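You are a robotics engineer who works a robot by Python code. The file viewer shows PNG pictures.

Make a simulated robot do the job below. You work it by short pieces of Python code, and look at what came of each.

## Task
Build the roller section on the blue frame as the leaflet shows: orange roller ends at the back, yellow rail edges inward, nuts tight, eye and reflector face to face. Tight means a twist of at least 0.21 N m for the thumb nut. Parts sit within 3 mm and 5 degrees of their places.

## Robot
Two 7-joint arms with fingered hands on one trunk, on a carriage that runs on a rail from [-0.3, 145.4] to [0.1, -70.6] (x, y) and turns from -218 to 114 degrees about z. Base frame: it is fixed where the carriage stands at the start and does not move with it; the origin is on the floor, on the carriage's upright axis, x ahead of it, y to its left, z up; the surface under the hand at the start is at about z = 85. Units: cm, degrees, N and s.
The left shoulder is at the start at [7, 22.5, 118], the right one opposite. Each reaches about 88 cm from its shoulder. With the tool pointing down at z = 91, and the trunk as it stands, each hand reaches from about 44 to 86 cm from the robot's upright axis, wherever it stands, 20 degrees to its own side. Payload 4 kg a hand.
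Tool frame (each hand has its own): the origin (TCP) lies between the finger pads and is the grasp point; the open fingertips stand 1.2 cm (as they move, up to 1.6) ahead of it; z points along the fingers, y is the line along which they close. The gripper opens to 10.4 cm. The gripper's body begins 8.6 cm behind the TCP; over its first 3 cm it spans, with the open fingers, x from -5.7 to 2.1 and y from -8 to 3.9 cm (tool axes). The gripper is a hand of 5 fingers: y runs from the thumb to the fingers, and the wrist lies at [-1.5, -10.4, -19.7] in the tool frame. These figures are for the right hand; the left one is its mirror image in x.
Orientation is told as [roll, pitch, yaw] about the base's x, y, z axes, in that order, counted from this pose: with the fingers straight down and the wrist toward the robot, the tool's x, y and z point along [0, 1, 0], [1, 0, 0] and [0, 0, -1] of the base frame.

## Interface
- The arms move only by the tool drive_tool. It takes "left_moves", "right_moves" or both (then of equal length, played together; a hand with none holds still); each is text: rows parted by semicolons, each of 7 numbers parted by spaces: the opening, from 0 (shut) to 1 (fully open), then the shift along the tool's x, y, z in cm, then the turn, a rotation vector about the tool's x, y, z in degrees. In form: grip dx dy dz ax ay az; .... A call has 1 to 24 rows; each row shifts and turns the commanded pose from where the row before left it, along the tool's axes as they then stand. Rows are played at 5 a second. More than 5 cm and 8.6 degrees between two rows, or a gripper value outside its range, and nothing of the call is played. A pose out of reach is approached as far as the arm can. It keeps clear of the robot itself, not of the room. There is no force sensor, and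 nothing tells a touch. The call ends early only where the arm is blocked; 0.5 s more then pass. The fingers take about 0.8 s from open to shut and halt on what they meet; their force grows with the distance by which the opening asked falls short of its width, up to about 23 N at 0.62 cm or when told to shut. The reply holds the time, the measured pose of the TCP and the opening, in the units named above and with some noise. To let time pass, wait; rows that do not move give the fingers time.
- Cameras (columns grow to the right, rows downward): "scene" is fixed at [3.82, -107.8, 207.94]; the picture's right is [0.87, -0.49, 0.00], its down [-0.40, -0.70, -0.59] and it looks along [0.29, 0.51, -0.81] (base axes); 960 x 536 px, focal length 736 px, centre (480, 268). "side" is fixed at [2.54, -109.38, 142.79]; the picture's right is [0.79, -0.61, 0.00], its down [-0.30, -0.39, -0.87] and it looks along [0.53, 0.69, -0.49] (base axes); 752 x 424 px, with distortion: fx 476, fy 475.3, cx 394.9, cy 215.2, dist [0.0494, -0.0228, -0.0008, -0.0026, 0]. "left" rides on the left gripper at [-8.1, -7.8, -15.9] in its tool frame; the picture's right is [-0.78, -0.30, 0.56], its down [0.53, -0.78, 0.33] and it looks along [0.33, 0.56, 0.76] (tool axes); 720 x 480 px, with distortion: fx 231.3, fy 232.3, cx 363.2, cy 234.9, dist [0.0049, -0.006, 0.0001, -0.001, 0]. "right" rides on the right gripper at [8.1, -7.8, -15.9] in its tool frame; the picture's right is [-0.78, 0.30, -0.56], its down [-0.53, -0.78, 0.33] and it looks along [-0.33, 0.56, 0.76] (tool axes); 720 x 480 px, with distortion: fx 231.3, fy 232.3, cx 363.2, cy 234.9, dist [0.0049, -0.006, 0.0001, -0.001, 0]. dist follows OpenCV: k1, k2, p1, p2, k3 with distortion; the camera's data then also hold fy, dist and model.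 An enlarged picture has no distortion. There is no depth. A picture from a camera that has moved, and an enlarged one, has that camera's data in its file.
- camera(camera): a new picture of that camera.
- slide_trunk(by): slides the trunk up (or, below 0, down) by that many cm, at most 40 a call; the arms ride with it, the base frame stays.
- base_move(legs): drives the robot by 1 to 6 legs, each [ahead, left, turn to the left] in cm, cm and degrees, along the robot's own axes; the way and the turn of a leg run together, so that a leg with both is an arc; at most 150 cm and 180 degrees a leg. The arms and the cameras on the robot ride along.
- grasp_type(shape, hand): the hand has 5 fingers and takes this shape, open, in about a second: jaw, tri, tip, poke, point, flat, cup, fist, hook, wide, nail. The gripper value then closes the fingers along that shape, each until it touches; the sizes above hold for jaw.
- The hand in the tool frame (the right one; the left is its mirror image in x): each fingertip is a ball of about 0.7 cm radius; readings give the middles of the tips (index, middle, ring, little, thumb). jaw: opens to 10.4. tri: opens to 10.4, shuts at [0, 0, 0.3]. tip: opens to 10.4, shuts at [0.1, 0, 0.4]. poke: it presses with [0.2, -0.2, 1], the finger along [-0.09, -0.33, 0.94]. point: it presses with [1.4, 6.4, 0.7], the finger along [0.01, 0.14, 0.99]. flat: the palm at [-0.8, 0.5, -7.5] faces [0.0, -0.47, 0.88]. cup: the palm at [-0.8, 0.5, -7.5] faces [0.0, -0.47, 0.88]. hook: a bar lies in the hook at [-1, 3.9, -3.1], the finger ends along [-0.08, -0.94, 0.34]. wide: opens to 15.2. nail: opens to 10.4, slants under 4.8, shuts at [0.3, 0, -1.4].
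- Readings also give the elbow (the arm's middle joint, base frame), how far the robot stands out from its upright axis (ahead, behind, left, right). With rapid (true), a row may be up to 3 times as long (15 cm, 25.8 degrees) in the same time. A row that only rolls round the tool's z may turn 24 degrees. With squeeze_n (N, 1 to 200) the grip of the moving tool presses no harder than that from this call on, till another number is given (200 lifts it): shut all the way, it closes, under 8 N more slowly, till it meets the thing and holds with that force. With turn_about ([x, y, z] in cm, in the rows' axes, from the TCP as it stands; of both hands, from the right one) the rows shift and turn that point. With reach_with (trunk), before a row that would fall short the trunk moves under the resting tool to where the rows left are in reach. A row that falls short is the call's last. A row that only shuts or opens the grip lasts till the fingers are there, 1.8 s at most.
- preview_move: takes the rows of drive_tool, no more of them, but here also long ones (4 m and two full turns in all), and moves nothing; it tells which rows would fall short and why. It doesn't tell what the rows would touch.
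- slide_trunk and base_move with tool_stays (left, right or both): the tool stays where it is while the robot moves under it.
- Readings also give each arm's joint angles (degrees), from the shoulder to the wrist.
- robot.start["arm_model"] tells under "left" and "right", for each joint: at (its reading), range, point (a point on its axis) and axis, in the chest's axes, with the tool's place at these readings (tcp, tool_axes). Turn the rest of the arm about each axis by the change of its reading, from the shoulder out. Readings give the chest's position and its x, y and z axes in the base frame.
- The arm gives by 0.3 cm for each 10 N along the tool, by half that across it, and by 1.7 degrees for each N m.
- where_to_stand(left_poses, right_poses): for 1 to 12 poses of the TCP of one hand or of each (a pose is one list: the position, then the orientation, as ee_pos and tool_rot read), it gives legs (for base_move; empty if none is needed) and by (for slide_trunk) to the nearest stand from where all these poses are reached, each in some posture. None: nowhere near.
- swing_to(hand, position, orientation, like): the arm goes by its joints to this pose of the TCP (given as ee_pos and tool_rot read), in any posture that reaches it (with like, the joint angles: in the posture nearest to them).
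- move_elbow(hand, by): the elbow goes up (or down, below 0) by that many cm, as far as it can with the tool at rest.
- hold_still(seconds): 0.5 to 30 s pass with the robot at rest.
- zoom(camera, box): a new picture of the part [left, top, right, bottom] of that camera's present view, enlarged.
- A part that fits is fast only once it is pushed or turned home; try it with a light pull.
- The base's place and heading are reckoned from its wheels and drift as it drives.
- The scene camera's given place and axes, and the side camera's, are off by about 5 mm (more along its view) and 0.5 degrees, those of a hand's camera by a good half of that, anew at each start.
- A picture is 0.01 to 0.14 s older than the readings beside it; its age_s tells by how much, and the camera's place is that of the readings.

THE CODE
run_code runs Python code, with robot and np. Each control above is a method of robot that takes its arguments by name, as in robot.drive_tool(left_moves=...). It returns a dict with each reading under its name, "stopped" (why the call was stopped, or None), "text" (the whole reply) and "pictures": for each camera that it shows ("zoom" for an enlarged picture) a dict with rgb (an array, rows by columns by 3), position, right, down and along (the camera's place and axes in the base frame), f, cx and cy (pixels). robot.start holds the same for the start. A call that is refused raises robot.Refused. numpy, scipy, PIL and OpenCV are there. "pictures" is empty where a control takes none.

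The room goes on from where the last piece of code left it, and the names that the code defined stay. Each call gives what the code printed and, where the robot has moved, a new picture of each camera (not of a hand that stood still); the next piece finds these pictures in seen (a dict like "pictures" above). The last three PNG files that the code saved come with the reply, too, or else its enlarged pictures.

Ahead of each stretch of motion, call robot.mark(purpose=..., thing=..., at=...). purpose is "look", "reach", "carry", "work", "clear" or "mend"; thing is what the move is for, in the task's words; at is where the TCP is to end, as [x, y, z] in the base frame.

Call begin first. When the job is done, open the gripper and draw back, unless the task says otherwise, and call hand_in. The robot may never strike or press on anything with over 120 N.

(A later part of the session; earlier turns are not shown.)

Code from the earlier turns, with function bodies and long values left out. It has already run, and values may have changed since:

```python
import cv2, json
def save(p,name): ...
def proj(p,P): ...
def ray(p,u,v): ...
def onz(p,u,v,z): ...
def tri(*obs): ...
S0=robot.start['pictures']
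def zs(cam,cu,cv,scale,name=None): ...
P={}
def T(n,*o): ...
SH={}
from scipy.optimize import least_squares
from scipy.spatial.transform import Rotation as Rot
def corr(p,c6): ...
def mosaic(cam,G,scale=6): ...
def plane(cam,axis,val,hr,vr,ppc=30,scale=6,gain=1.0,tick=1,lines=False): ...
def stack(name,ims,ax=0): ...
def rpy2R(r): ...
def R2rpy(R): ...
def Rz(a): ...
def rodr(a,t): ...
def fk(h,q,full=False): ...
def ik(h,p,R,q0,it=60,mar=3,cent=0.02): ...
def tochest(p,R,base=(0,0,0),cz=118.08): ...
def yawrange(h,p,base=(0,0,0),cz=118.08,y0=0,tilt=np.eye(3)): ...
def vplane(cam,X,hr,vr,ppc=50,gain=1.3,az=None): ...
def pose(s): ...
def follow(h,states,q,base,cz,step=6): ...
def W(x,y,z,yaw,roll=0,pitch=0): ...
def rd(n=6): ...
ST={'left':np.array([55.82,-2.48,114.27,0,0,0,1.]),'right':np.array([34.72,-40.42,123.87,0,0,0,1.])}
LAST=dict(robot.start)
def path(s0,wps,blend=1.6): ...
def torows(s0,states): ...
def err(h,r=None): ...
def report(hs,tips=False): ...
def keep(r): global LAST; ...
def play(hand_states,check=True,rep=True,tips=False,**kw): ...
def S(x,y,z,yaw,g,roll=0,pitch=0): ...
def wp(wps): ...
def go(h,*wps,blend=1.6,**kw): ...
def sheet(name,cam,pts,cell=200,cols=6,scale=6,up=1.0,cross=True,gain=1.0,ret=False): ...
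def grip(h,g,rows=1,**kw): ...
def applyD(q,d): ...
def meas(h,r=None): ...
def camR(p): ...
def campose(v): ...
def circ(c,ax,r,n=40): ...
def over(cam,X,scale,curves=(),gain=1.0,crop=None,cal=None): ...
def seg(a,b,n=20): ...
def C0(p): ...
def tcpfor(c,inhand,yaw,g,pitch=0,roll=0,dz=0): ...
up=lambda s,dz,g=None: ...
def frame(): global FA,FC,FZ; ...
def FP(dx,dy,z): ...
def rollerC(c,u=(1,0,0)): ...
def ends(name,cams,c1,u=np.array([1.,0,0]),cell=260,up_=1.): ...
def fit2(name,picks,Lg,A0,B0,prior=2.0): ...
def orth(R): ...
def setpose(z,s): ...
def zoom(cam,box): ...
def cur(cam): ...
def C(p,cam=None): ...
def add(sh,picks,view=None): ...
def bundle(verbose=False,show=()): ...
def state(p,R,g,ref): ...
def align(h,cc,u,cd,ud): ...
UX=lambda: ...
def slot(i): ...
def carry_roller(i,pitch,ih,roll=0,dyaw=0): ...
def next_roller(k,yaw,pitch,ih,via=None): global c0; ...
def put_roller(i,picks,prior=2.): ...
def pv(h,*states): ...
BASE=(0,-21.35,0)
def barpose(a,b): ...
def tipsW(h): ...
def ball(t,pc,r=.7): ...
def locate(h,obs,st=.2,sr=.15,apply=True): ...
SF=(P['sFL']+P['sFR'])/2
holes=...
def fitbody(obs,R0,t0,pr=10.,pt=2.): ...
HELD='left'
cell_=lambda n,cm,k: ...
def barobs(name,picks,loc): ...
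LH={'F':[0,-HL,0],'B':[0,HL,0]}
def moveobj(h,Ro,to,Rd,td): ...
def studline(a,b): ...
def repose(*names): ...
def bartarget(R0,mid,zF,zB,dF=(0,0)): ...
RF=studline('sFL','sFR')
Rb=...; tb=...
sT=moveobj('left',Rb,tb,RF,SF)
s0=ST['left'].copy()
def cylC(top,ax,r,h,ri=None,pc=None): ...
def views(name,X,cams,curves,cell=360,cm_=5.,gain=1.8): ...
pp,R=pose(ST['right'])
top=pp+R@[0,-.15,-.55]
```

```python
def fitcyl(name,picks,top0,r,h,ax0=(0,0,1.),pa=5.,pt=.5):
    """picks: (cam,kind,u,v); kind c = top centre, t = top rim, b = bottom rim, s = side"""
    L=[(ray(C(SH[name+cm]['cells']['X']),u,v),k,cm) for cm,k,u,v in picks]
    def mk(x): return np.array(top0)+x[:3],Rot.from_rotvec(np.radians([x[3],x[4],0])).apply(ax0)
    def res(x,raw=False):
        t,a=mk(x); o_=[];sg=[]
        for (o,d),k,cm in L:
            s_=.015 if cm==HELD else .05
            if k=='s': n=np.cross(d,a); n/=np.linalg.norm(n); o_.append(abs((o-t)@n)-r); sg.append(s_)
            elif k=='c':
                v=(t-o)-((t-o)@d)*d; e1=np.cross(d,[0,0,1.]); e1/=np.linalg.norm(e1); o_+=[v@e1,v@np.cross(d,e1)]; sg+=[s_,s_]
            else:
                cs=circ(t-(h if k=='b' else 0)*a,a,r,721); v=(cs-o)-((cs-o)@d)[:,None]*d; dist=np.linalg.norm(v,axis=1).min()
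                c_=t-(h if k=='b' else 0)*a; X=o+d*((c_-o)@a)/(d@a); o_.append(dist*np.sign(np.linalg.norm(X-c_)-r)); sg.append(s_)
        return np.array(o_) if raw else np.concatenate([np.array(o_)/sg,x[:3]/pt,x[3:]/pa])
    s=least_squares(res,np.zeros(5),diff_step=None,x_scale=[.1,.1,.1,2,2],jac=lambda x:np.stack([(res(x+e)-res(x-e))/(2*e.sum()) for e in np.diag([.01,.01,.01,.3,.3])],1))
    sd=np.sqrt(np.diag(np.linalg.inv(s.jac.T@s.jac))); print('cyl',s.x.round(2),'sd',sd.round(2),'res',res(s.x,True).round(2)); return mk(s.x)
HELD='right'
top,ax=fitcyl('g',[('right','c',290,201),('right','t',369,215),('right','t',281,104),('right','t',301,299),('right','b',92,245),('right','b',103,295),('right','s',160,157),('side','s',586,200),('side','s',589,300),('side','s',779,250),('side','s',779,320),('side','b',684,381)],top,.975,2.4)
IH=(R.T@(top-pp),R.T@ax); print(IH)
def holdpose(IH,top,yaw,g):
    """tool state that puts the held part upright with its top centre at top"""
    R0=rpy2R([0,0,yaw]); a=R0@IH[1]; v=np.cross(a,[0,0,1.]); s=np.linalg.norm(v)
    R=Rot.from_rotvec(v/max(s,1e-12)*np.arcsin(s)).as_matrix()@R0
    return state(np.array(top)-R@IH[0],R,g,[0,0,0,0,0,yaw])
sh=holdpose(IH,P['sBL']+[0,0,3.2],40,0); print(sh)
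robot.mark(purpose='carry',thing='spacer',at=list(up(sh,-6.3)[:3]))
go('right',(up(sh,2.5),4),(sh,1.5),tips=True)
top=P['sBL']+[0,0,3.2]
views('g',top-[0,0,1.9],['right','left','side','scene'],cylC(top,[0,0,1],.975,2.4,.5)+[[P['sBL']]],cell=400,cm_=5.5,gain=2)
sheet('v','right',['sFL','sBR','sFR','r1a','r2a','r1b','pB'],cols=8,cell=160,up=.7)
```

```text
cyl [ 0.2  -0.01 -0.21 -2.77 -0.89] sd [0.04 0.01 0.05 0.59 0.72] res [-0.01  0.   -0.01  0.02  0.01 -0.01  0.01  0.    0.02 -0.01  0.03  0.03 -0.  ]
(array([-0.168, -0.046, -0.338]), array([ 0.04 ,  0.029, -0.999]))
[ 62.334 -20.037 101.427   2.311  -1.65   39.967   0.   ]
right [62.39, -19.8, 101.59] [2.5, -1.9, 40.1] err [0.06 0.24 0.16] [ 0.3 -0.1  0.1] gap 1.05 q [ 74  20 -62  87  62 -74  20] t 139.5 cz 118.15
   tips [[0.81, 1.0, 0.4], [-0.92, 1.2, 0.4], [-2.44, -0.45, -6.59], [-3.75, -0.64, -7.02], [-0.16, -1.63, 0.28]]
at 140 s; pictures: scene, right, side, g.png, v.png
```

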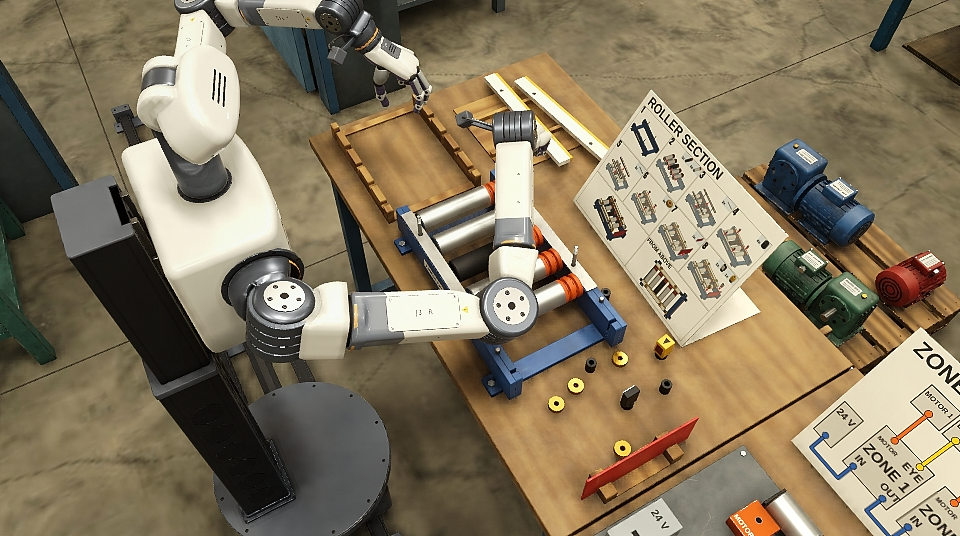

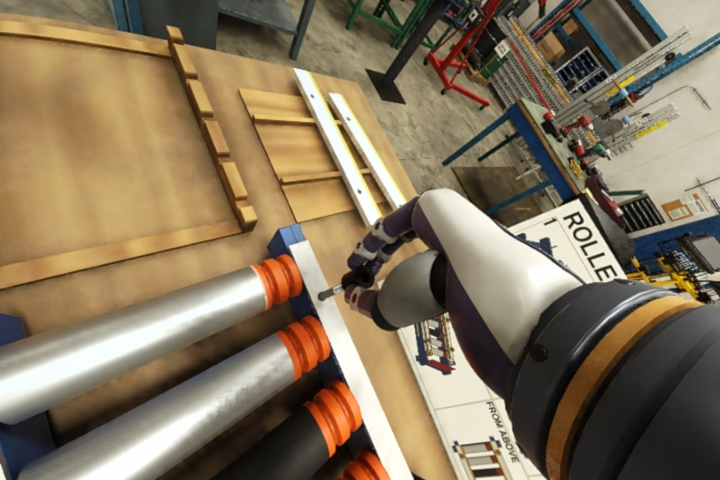

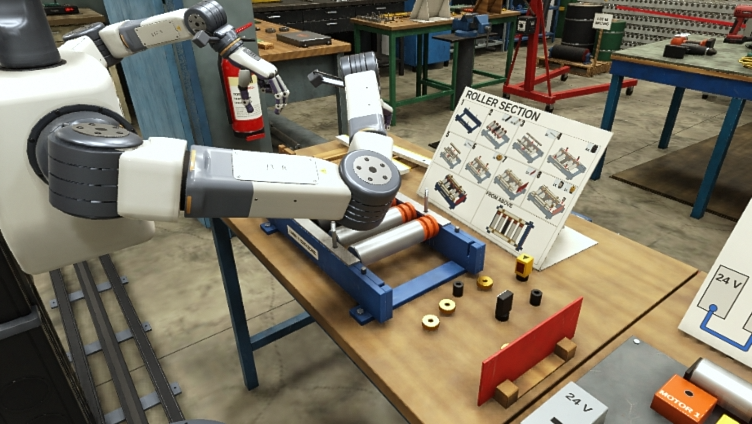

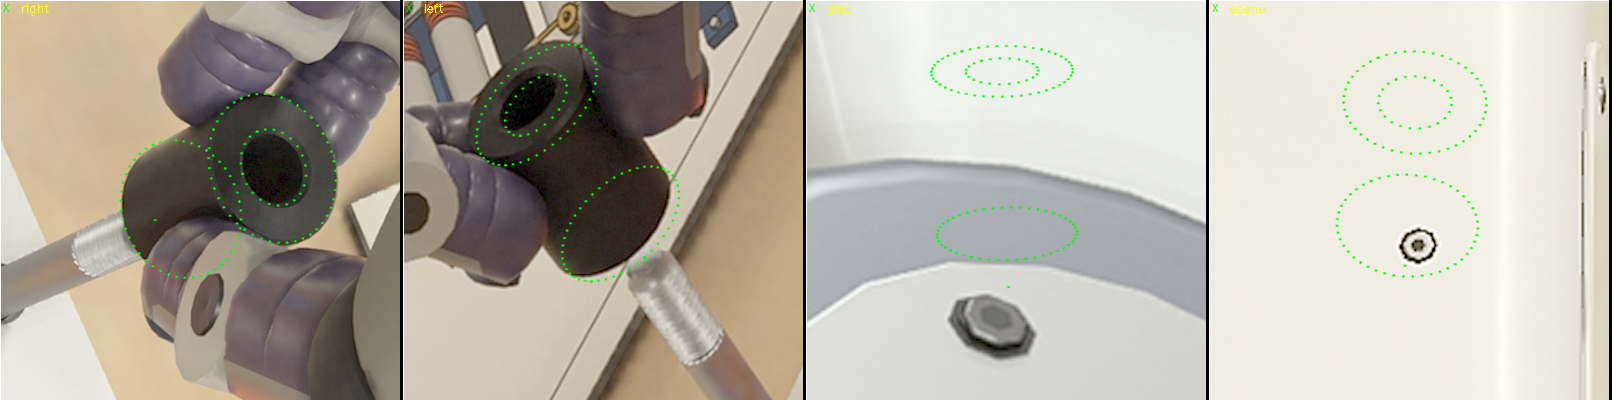

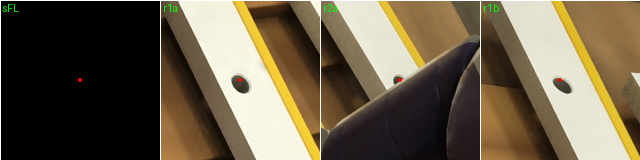

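```python
def onaxis(c_,u,v,X):
    o,d=ray(C(c_),u,v); t=((X[:2]-o[:2])@d[:2])/(d[:2]@d[:2]); Y=o+t*d; return Y-X
print(onaxis(SH['gleft']['cells']['X'],701,348,P['sBL']),onaxis(SH['gright']['cells']['X'],84,256,P['sBL']))
for k in('FL','FR','BL','BR'): P['t'+k]=P['s'+k]-[0,0,1.7]
SH['gright']['cells']['tBL']=SH['gright']['cells']['X']
locate('right',[('v',dict(r1a=(240,84),r1b=(562,85))),('gright',dict(tBL=(84,256)))],st=.15)
print('left stud top',proj(C(SH['gleft']['cells']['X']),P['sBL']))
pp,R=pose(ST['right']); top=pp+R@IH[0]; print(top-P['sBL'])
top,ax=fitcyl('g',[('right','c',273,168),('right','t',337,182),('right','t',262,94),('right','t',284,243),('right','b',122,205),('right','b',131,170),('right','s',180,129),('left','c',527,100),('left','b',668,200),('left','b',585,276),('left','b',645,245),('left','s',650,148),('left','s',550,240)],top,.975,2.4,R@IH[1],pa=1.5,pt=.1)
print(top-P['sBL'],top-2.4*ax-P['sBL'])
```

```text
[ 0.047  0.063 -1.904] [-0.003 -0.059 -2.393]
locate right [ 0.24  0.06  0.16 -0.03  0.18  0.35] res [-2.  1. -1. -1.  3. -1.]
left stud top [646.041 260.89 ]
[0.244 0.063 3.361]
cyl [-0.05  0.01  0.04 -1.48  0.06] sd [0.03 0.01 0.04 0.46 0.66] res [-0.01  0.    0.02  0.01 -0.   -0.02 -0.01  0.05 -0.11 -0.11  0.12  0.05  0.13  0.08 -0.18]
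[0.192 0.068 3.405] [0.182 0.005 1.006]
at 140 s; pictures: none, as the robot has not moved
```

```python
ST['right']=sh.copy(); repose('v','gright')
def apex(name,cm,k):
    c_=SH[name+cm]['cells']['X']; d=C(c_)['position']-P['s'+k]; d[2]=0; P['apex']=P['s'+k]-[0,0,1.77]+.4*d/np.linalg.norm(d); SH[name+cm]['cells']['apex']=c_; return proj(C(c_),P['apex'])
print('left apex pred',apex('g','left','BL'),'seen (706,358)'); print(apex('g','right','BL'))
locate('right',[('v',dict(r1a=(240,84),r1b=(562,85))),('gright',dict(apex=(74,260)))],st=.15)
pp,R=pose(ST['right']); top=pp+R@IH[0]; print(top-P['sBL'])
top,ax=fitcyl('g',[('right','c',273,168),('right','t',337,182),('right','t',262,94),('right','t',284,243),('right','b',122,205),('right','b',131,170),('right','s',180,129),('left','c',527,100),('left','b',668,200),('left','b',585,276),('left','b',645,245),('left','s',650,148),('left','s',550,240)],top,.975,2.4,R@IH[1],pa=1.5,pt=.1)
print(top-P['sBL'],top-2.4*ax-P['sBL'])
```

```text
left apex pred [710.919 352.671] seen (706,358)
[ 79.083 254.004]
locate right [0.04 0.06 0.13 0.03 0.03 0.18] res [-0. -0. -1. -0.  1.  0.]
[0.039 0.056 3.328]
cyl [-0.05  0.    0.05 -0.44 -0.94] sd [0.03 0.01 0.04 0.47 0.63] res [-0.01 -0.01  0.01 -0.   -0.    0.   -0.02  0.03  0.01 -0.   -0.02  0.    0.01  0.   -0.11]
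[-0.007  0.058  3.381] [0.031 0.041 0.982]
at 140 s; pictures: none, as the robot has not moved
```

```python
pp,R=pose(ST['right']); IH=(R.T@(top-pp),R.T@ax)
sT=holdpose(IH,P['sBL'],40,0)
go('right',(up(sT,3.0),.4,1),(up(sT,1.2),.45),tips=True)
top=P['sBL']+[0,0,1.2]
views('g',top-[0,0,1.5],['right','left'],cylC(top,[0,0,1],.975,2.4,.5),cell=300,cm_=5.5,gain=2)
```

```text
right [62.48, -20.16, 99.45] [3.2, -1.6, 39.8] err [ 0.11 -0.12  0.07] [ 0.2 -0.3 -0.2] gap 1.05 q [ 72  20 -62  86  61 -72  20] t 141.3 cz 118.15
   tips [[0.81, 1.0, 0.4], [-0.92, 1.2, 0.4], [-2.44, -0.45, -6.59], [-3.75, -0.64, -7.02], [-0.07, -1.57, 0.33]]
at 141 s; pictures: scene, right, side, g.png
```

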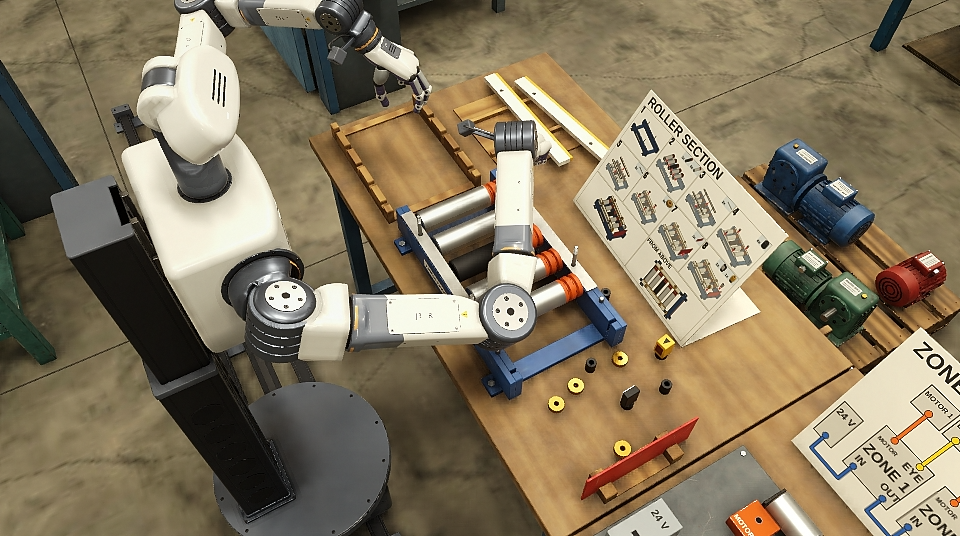

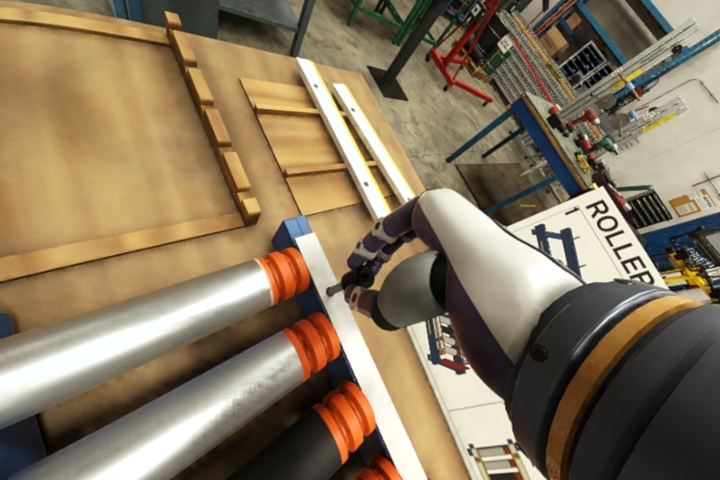

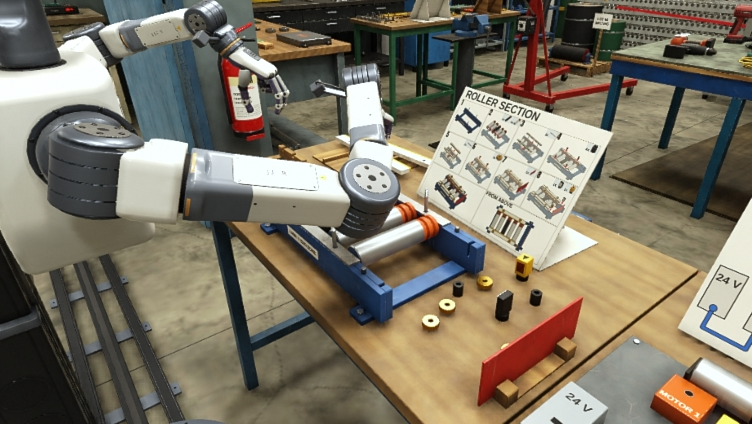

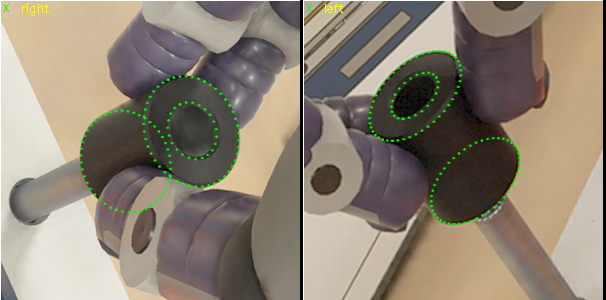

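```python
scC=C(dict(S0['scene'],cam='scene')); sdC=C(dict(S0['side'],cam='side'))
for n_,a_,b_ in[('TL',(652,90),(466,86)),('TR',(787,237),(612,133)),('BR',(682,346),(540,270)),('BL',(574,202),(417,194))]: print(n_,tri((scC,*a_),(sdC,*b_)))
print(LAST['right_elbow'])
go('right',(up(sT,-3.05),1.1))
robot.mark(purpose='clear',thing='spacer',at=list(up(sT,4)[:3]))
grip('right',.32); print(LAST['right_elbow'],P['sp4'],P['sp2'],P['sp3'])
q=np.array(LAST['right_joint angles'])
def clearance(h,states,q,cz=118.1):
    for s,o in zip(states[1:],follow(h,[s[:6] for s in states],q,BASE,cz)):
        pts=fk(h,o[1],True)[2]; Rb_=Rz(BASE[2]); w=lambda v:Rb_@v+[BASE[0],BASE[1],cz]
        print(s[[0,1,2,5]].round(),o[0],o[1].astype(int),'elbow',w(pts[3]).round(),'wrist',w(pts[5]).round())
clearance('right',[ST['right'],S(67.15,-47.5,100,90,0),S(67.15,-47.5,86.9,90,0),S(62.4,-41.8,95,70,0),S(55.5,-59.4,86.9,45,0),S(39.6,-20.2,101,60,0),S(39.6,-20.2,95,60,0),S(65,-70,86.9,45,0),S(39.6,-41.8,101,60,0),S(39.6,-41.8,95,60,0)],q)
```

```text
TL (array([ 90.926, -23.701, 111.78 ]), [0.12, 0.12])
TR (array([ 87.916, -65.322, 111.597]), [0.08, 0.08])
BR (array([ 73.739, -64.263,  85.421]), [0.09, 0.09])
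BL (array([ 76.192, -22.778,  85.353]), [0.04, 0.04])
[38.08, -54.05, 108.95]
right [62.21, -20.11, 95.05] [3.2, -1.6, 39.8] err [-0.16 -0.07 -0.08] [ 0.2 -0.3 -0.2] gap 1.05 q [ 68  21 -64  86  59 -68  20] t 142.8 cz 118.02
right [62.43, -19.92, 95.16] [3.3, -1.5, 39.8] err [0.06 0.12 0.03] [ 0.2 -0.2 -0.2] gap 3.41 q [ 68  21 -64  86  59 -68  20] t 144.3 cz 118.02
[37.38, -54.53, 106.89] [ 67.133 -47.5    87.517] [ 55.475 -59.38   87.518] [ 65.019 -69.913  87.511]
[ 67. -48. 100.  90.] 0.0 [ 81  30 -58  41 101 -95 -79] elbow [ 37. -59. 114.] wrist [ 69. -58. 120.]
[ 67. -48.  87.  90.] 0.0 [ 71  27 -59  34 100 -86 -89] elbow [ 37. -58. 109.] wrist [ 69. -58. 107.]
[ 62. -42.  95.  70.] 0.0 [ 68  42 -59  78  95 -73 -43] elbow [ 32. -65. 109.] wrist [ 60. -51. 115.]
[ 56. -59.  87.  45.] 0.0 [ 48  69 -54  89  97 -54 -36] elbow [ 18. -75. 110.] wrist [ 49. -68. 107.]
[ 40. -20. 101.  60.] 0.0 [ 71  31 -66 129  67 -80  32] elbow [ 36. -60. 109.] wrist [ 36. -30. 120.]
[ 40. -20.  95.  60.] 0.0 [ 66  33 -72 129  58 -74  31] elbow [ 34. -61. 107.] wrist [ 36. -30. 115.]
[ 65. -70.  87.  45.] 0.0 [ 65  51 -57  41 103 -69 -66] elbow [ 28. -69. 109.] wrist [ 59. -79. 107.]
[ 40. -42. 101.  60.] 0.0 [ 61  75 -52 133  94 -65  -5] elbow [ 17. -76. 114.] wrist [ 36. -52. 121.]
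[ 40. -42.  95.  60.] 0.0 [ 53  76 -57 133  86 -57  -7] elbow [ 16. -76. 113.] wrist [ 36. -52. 115.]
at 144 s; pictures: scene, right, side
```

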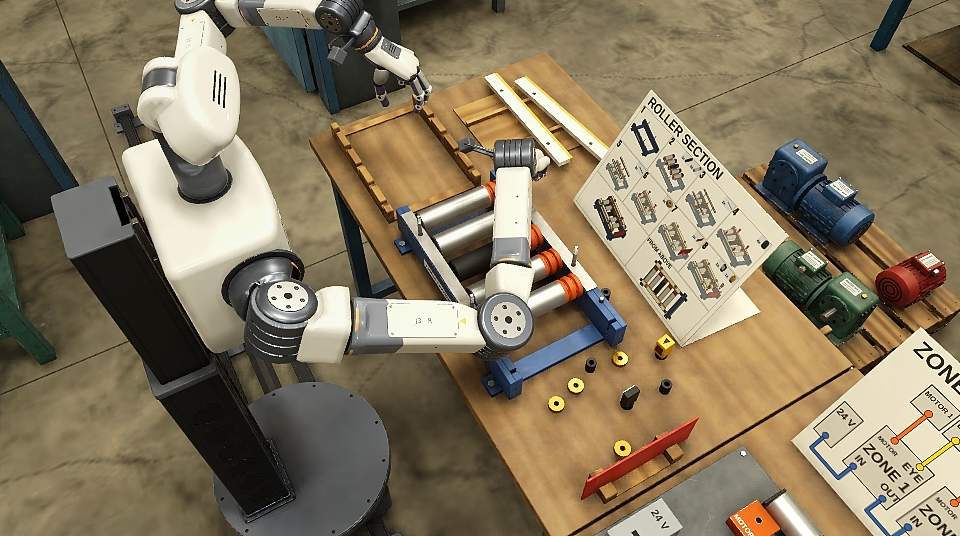

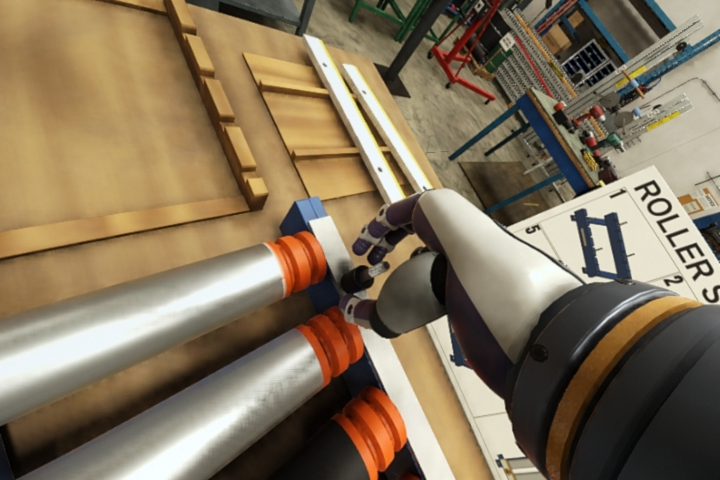

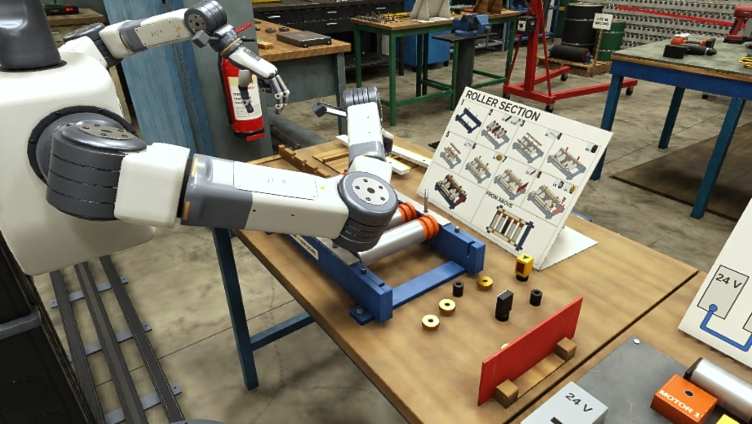

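```python
s0=ST['right'].copy(); s1=tcpfor(P['sp4'],[0,-.1,-.5],87,.32)
robot.mark(purpose='reach',thing='spacer behind the frame',at=list(s1[:3]))
go('right',(up(s0,5.5),2.2),(S(64,-25,103,48,.32),3.5),(up(s1,15),4),(up(s1,3.5),3))
sheet('v','right',['sp4','sBR','pB','sFR','pF','sBL'],cols=8,cell=200,up=.5)
```

```text
right [67.13, -47.42, 90.6] [0.1, -0.1, 86.6] err [-0.01 -0.02  0.08] [ 0.1  0.1 -0.4] gap 3.41 q [ 70  30 -52  42  95 -88 -80] t 148.0 cz 118.08
at 148 s; pictures: scene, right, side, v.png
```

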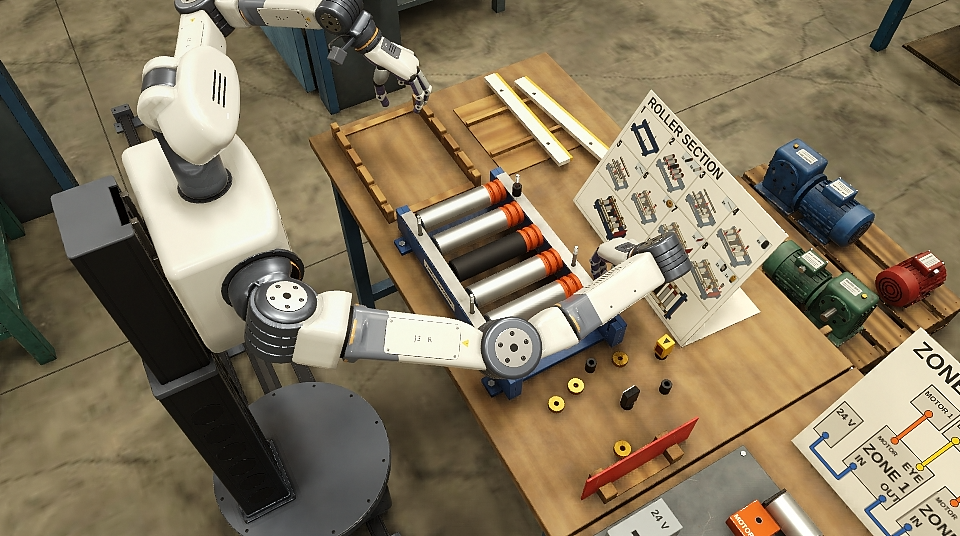

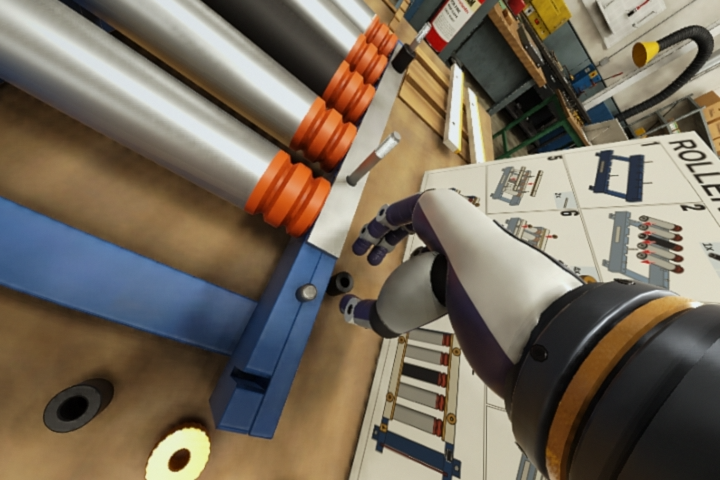

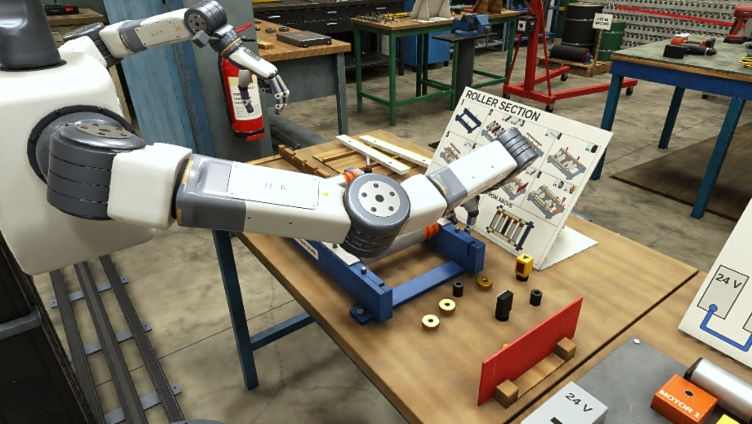

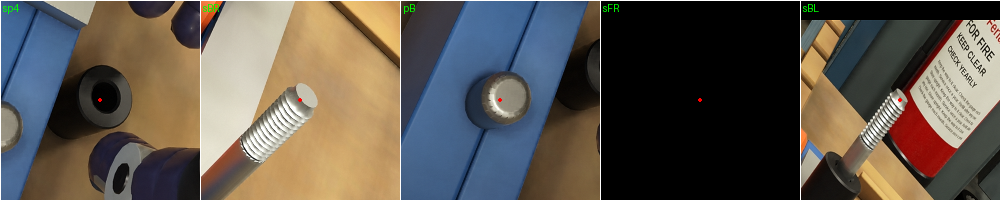

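```python
locate('right',[('v',dict(sp4=(105,96),sBR=(306,96),pB=(510,96),sBL=(902,95)))])
go('right',(up(s1,2),1.2),(s1,1.2),rep=False)
grip('right',0,squeeze_n=9,tips=True)
IH=(np.array([-.05,-.1,-.45]),np.array([0,0,-1.]))
def to_stud(k,yaw,via,dz=3.4):
    global sh,top
    s0=ST['right'].copy(); sh=holdpose(IH,P['s'+k]+[0,0,dz],yaw,0)
    robot.mark(purpose='carry',thing='spacer',at=list(up(sh,-6.5)[:3]))
    go('right',(up(s0,1.5),1),*via,(up(sh,1.5),3.5),(sh,1.2),tips=True)
    top=P['s'+k]+[0,0,dz]
    views('g',top-[0,0,2.2],['right','left','side','scene'],cylC(top,[0,0,1],.975,2.4,.5)+[[P['s'+k]]],cell=400,cm_=6,gain=2)
    sheet('v','right',[n for n in['sFL','sBL','sBR','sFR','pF','pB','boltFL','boltFR','r1a','n1','n2'] if n!='s'+k],cols=10,cell=140,up=.6)
to_stud('BR',60,[(up(s1,14,0),3.5)])
```

```text
locate right [-0.08 -0.13 -0.1  -0.04  0.01 -0.19] res [ 0.  1.  0. -0. -1. -1.  1.  1.]
right [67.12, -47.5, 87.18] [0.1, 0.0, 86.6] err [-0.02 -0.1   0.16] [ 0.   0.1 -0.4] gap 1.15 q [ 68  28 -52  39  94 -86 -84] t 150.6 cz 118.08
   tips [[0.94, 1.14, 0.52], [-0.85, 1.38, 0.4], [-2.54, -0.73, -5.56], [-3.63, -0.78, -6.22], [-0.09, -1.83, 0.26]]
right [62.47, -41.64, 101.56] [0.1, 0.1, 59.8] err [0.04 0.05 0.06] [-0.   0.1 -0.2] gap 1.05 q [ 69  42 -52  83  87 -78 -27] t 153.5 cz 118.76
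   tips [[0.91, 1.11, 0.35], [-0.89, 1.34, 0.38], [-2.53, -0.47, -6.51], [-3.72, -0.63, -6.95], [0.0, -1.49, 0.3]]
at 154 s; pictures: scene, right, side, g.png, v.png
```

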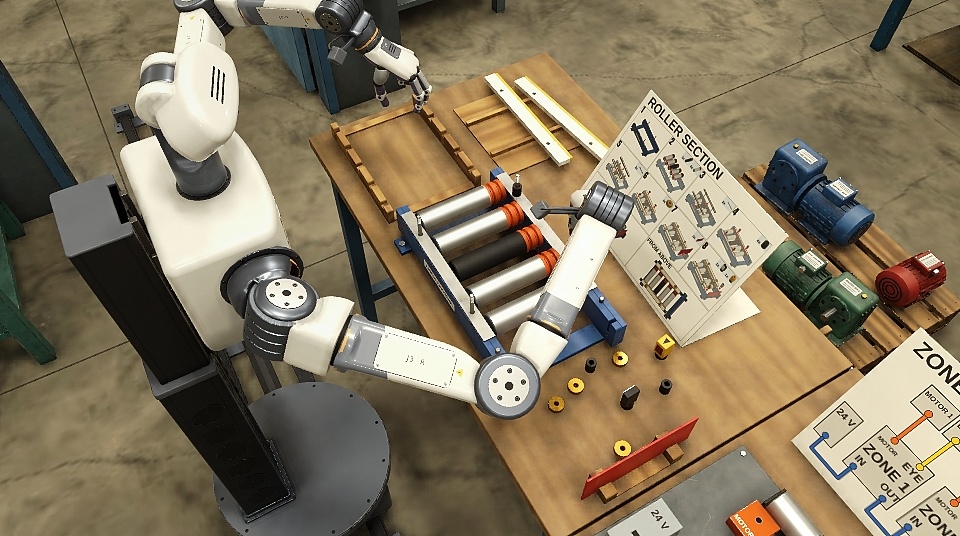

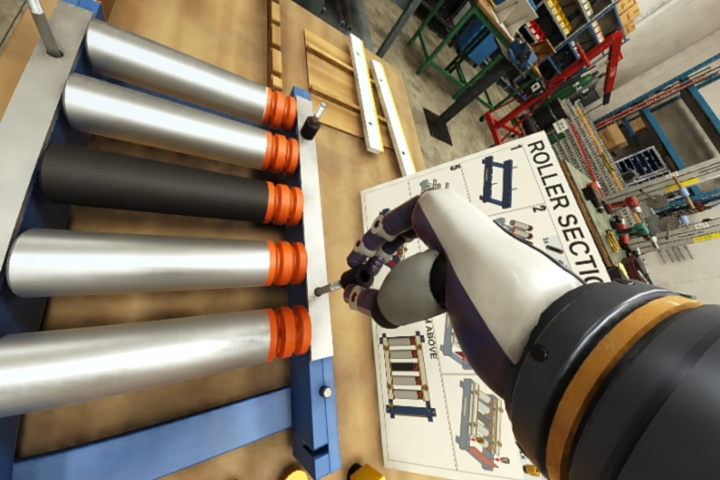

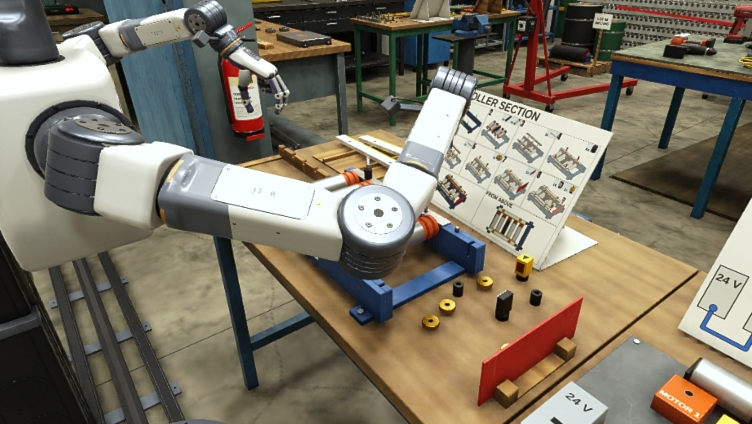

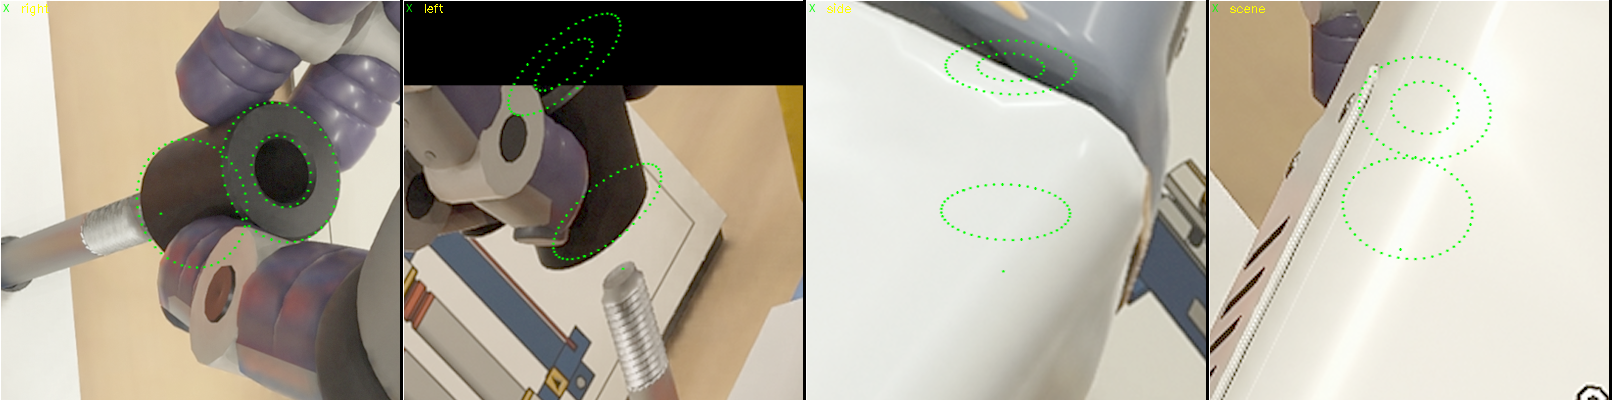

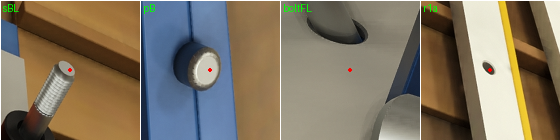

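```python
def put_spacer(k,yaw,lm,ap,picks):
    global IH,sT
    apex('g','right',k); locate('right',[('v',lm),('gright',dict(apex=ap))],st=.15)
    pp,R=pose(ST['right']); t,ax=fitcyl('g',picks,pp+R@IH[0],.975,2.4,R@IH[1],pa=3,pt=.2)
    print(t-P['s'+k],t-2.4*ax-P['s'+k]); IH=(R.T@(t-pp),R.T@ax); print(IH)
    sT=holdpose(IH,P['s'+k],yaw,0)
    go('right',(up(sT,3.0),.4,1),(up(sT,1.2),.45),tips=True)
    t=P['s'+k]+[0,0,1.2]; views('g',t-[0,0,1.5],['right','left'],cylC(t,[0,0,1],.975,2.4,.5),cell=300,cm_=5.5,gain=2)
put_spacer('BR',60,dict(sBL=(65,67),pB=(205,69),r1a=(488,68)),(80,240),[('right','c',282,172),('right','t',339,185),('right','t',270,102),('right','t',292,241),('right','b',140,205),('right','b',150,160),('right','s',200,130),('left','b',647,190),('left','b',549,269),('left','b',610,238),('left','s',635,135)])
```

```text
locate right [ 0.14 -0.02  0.03 -0.07  0.02 -0.07] res [ 0.  1. -0.  1. -0. -0.  0. -2.]
cyl [ 0.08  0.02 -0.09  0.55 -0.85] sd [0.03 0.01 0.04 0.56 0.69] res [-0.01 -0.01  0.    0.01 -0.01  0.01  0.   -0.01 -0.03  0.04 -0.06 -0.02]
[ 0.215 -0.001  3.345] [0.25  0.018 0.946]
(array([-0.106, -0.046, -0.364]), array([ 0.008, -0.016, -1.   ]))
right [62.15, -41.49, 99.48] [0.4, 0.7, 60.0] err [-0.2   0.22  0.1 ] [ 0.1 -0.2 -0. ] gap 1.07 q [ 67  42 -52  83  87 -76 -27] t 155.3 cz 118.76
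   tips [[0.91, 1.11, 0.35], [-0.94, 1.29, 0.26], [-2.53, -0.47, -6.51], [-3.72, -0.63, -6.95], [0.0, -1.49, 0.3]]
at 155 s; pictures: scene, right, side, g.png
```

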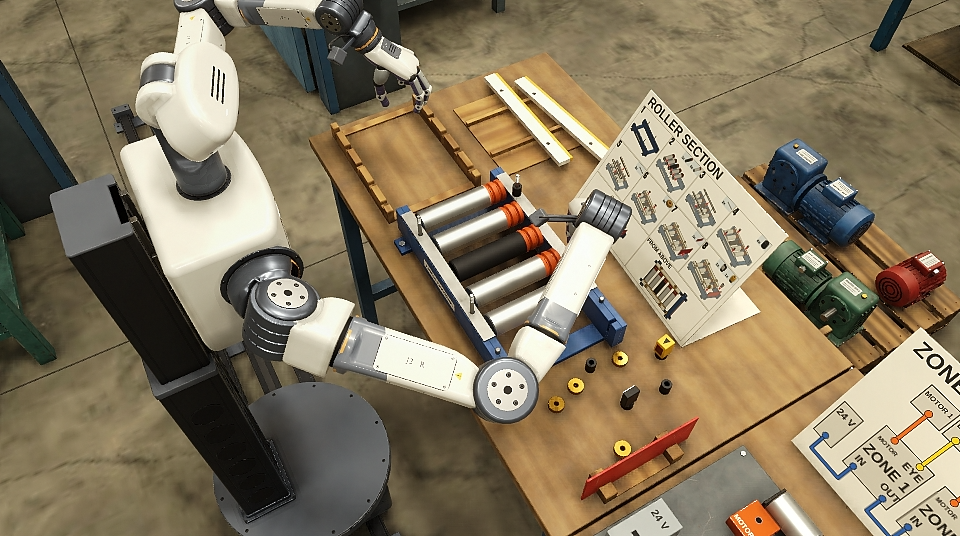

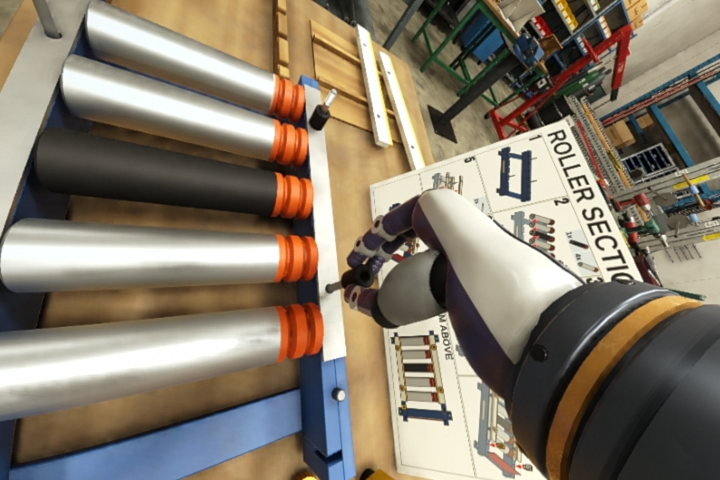

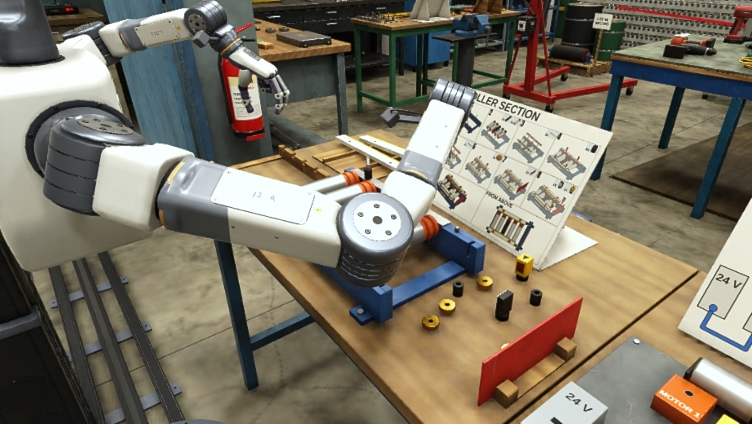

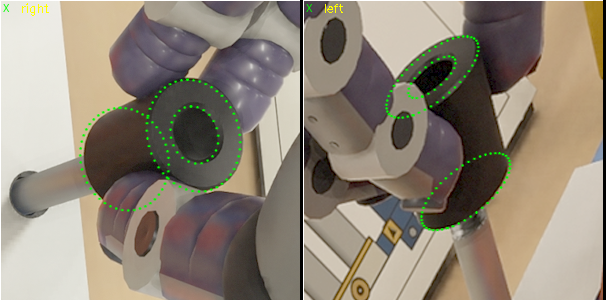

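```python
def seat_and_next(key,yaw,via,lms):
    global s1
    go('right',(up(sT,-3.1),1.1),rep=False)
    robot.mark(purpose='clear',thing='spacer',at=list(up(sT,3)[:3]))
    grip('right',.32); s0=ST['right'].copy()
    s1=tcpfor(P[key],[0,-.1,-.5],yaw,.32)
    robot.mark(purpose='reach',thing='spacer',at=list(s1[:3]))
    go('right',(up(s0,5.8),2.2),*via,(up(s1,11),4),(up(s1,3.5),3))
    sheet('v','right',lms,cols=8,cell=180,up=.5)
seat_and_next('sp2',-15,[(S(59,-53,101.5,15,.32),4)],['sp2','n2','n1','pB','sBR','pF','n3','sFR'])
```

```text
right [62.37, -41.56, 95.25] [0.4, 0.7, 60.0] err [0.02 0.15 0.17] [ 0.1 -0.2 -0. ] gap 3.22 q [ 63  42 -52  83  85 -73 -29] t 158.6 cz 118.76
right [55.33, -59.29, 90.56] [0.3, -0.2, -14.9] err [-0.24  0.12  0.04] [ 0.2 -0.3  0.1] gap 3.21 q [ 47  70 -53 110  46 -68  56] t 162.3 cz 118.05
at 162 s; pictures: scene, right, side, v.png
```

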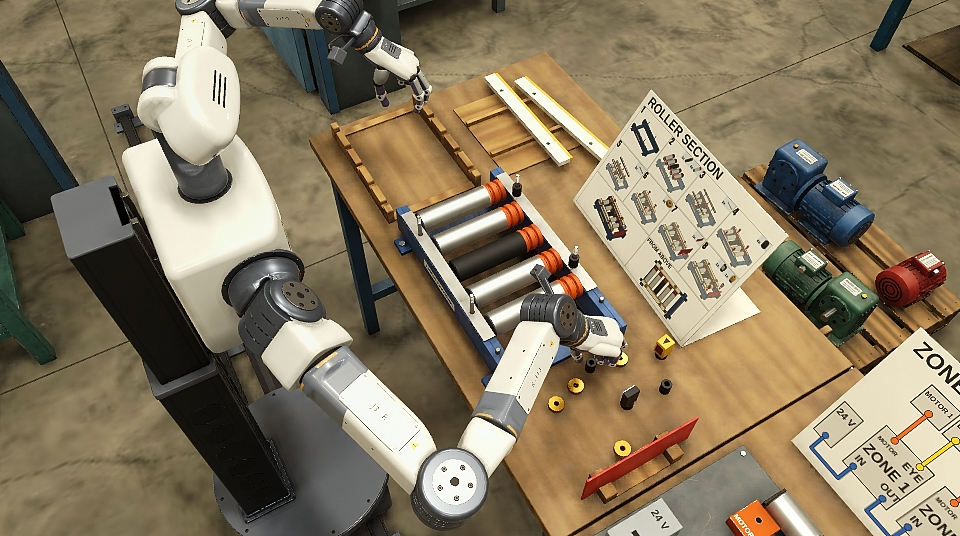

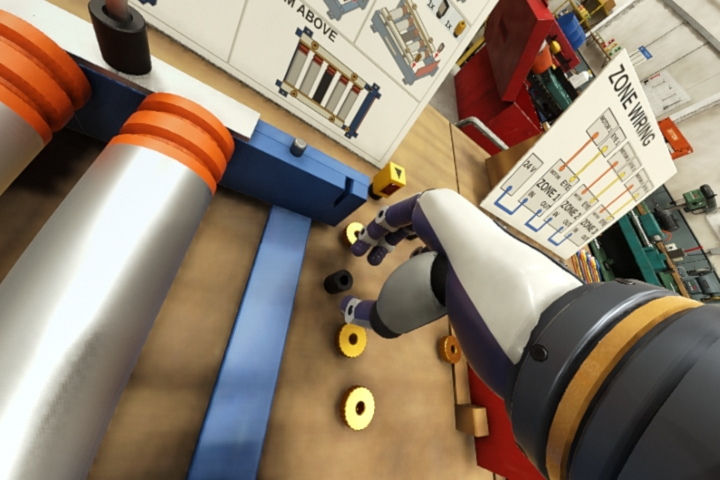

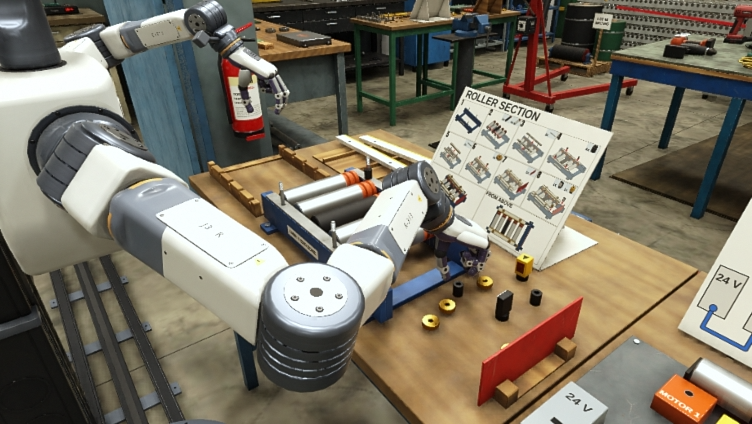

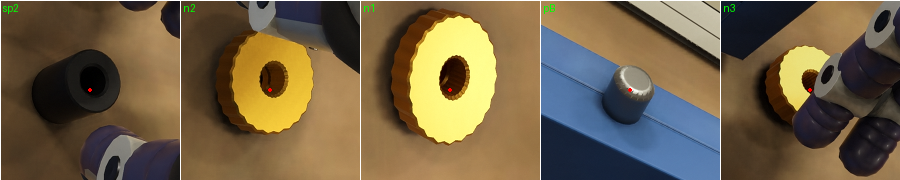

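```python
def pick_spacer(lm):
    global IH
    locate('right',[('v',lm)])
    go('right',(up(s1,2),1.2),(s1,1.2),rep=False)
    grip('right',0,squeeze_n=9,tips=True)
    IH=(np.array([-.08,-.07,-.4]),np.array([0,0,-1.]))
pick_spacer(dict(sp2=(94,80),n2=(274,78),n1=(455,78),pB=(634,79)))
to_stud('FL',50,[(up(s1,8,0),3.5),(S(53,-54,101.5,0,0),4)])
```

```text
locate right [-0.3   0.03 -0.11  0.05 -0.02 -0.07] res [-0.  0. -0.  1. -1. -0.  1. -0.]
right [55.68, -59.24, 87.11] [0.3, -0.2, -14.8] err [0.11 0.17 0.09] [ 0.2 -0.3  0.2] gap 1.1 q [ 44  68 -54 108  42 -65  57] t 165.2 cz 118.05
   tips [[0.87, 1.1, 0.39], [-0.91, 1.43, 0.38], [-2.45, -0.65, -6.0], [-3.64, -0.71, -6.57], [-0.08, -1.42, 0.31]]
right [39.74, -20.25, 101.81] [0.0, -0.1, 49.7] err [ 0.15 -0.14  0.26] [ 0.1 -0.1 -0.3] gap 1.15 q [ 69  28 -62 131  60 -89  43] t 169.3 cz 118.08
   tips [[0.89, 1.05, 0.43], [-0.92, 1.48, 0.43], [-2.48, -0.47, -6.59], [-3.75, -0.6, -7.03], [-0.08, -1.42, 0.31]]
at 169 s; pictures: scene, right, side, g.png, v.png
```

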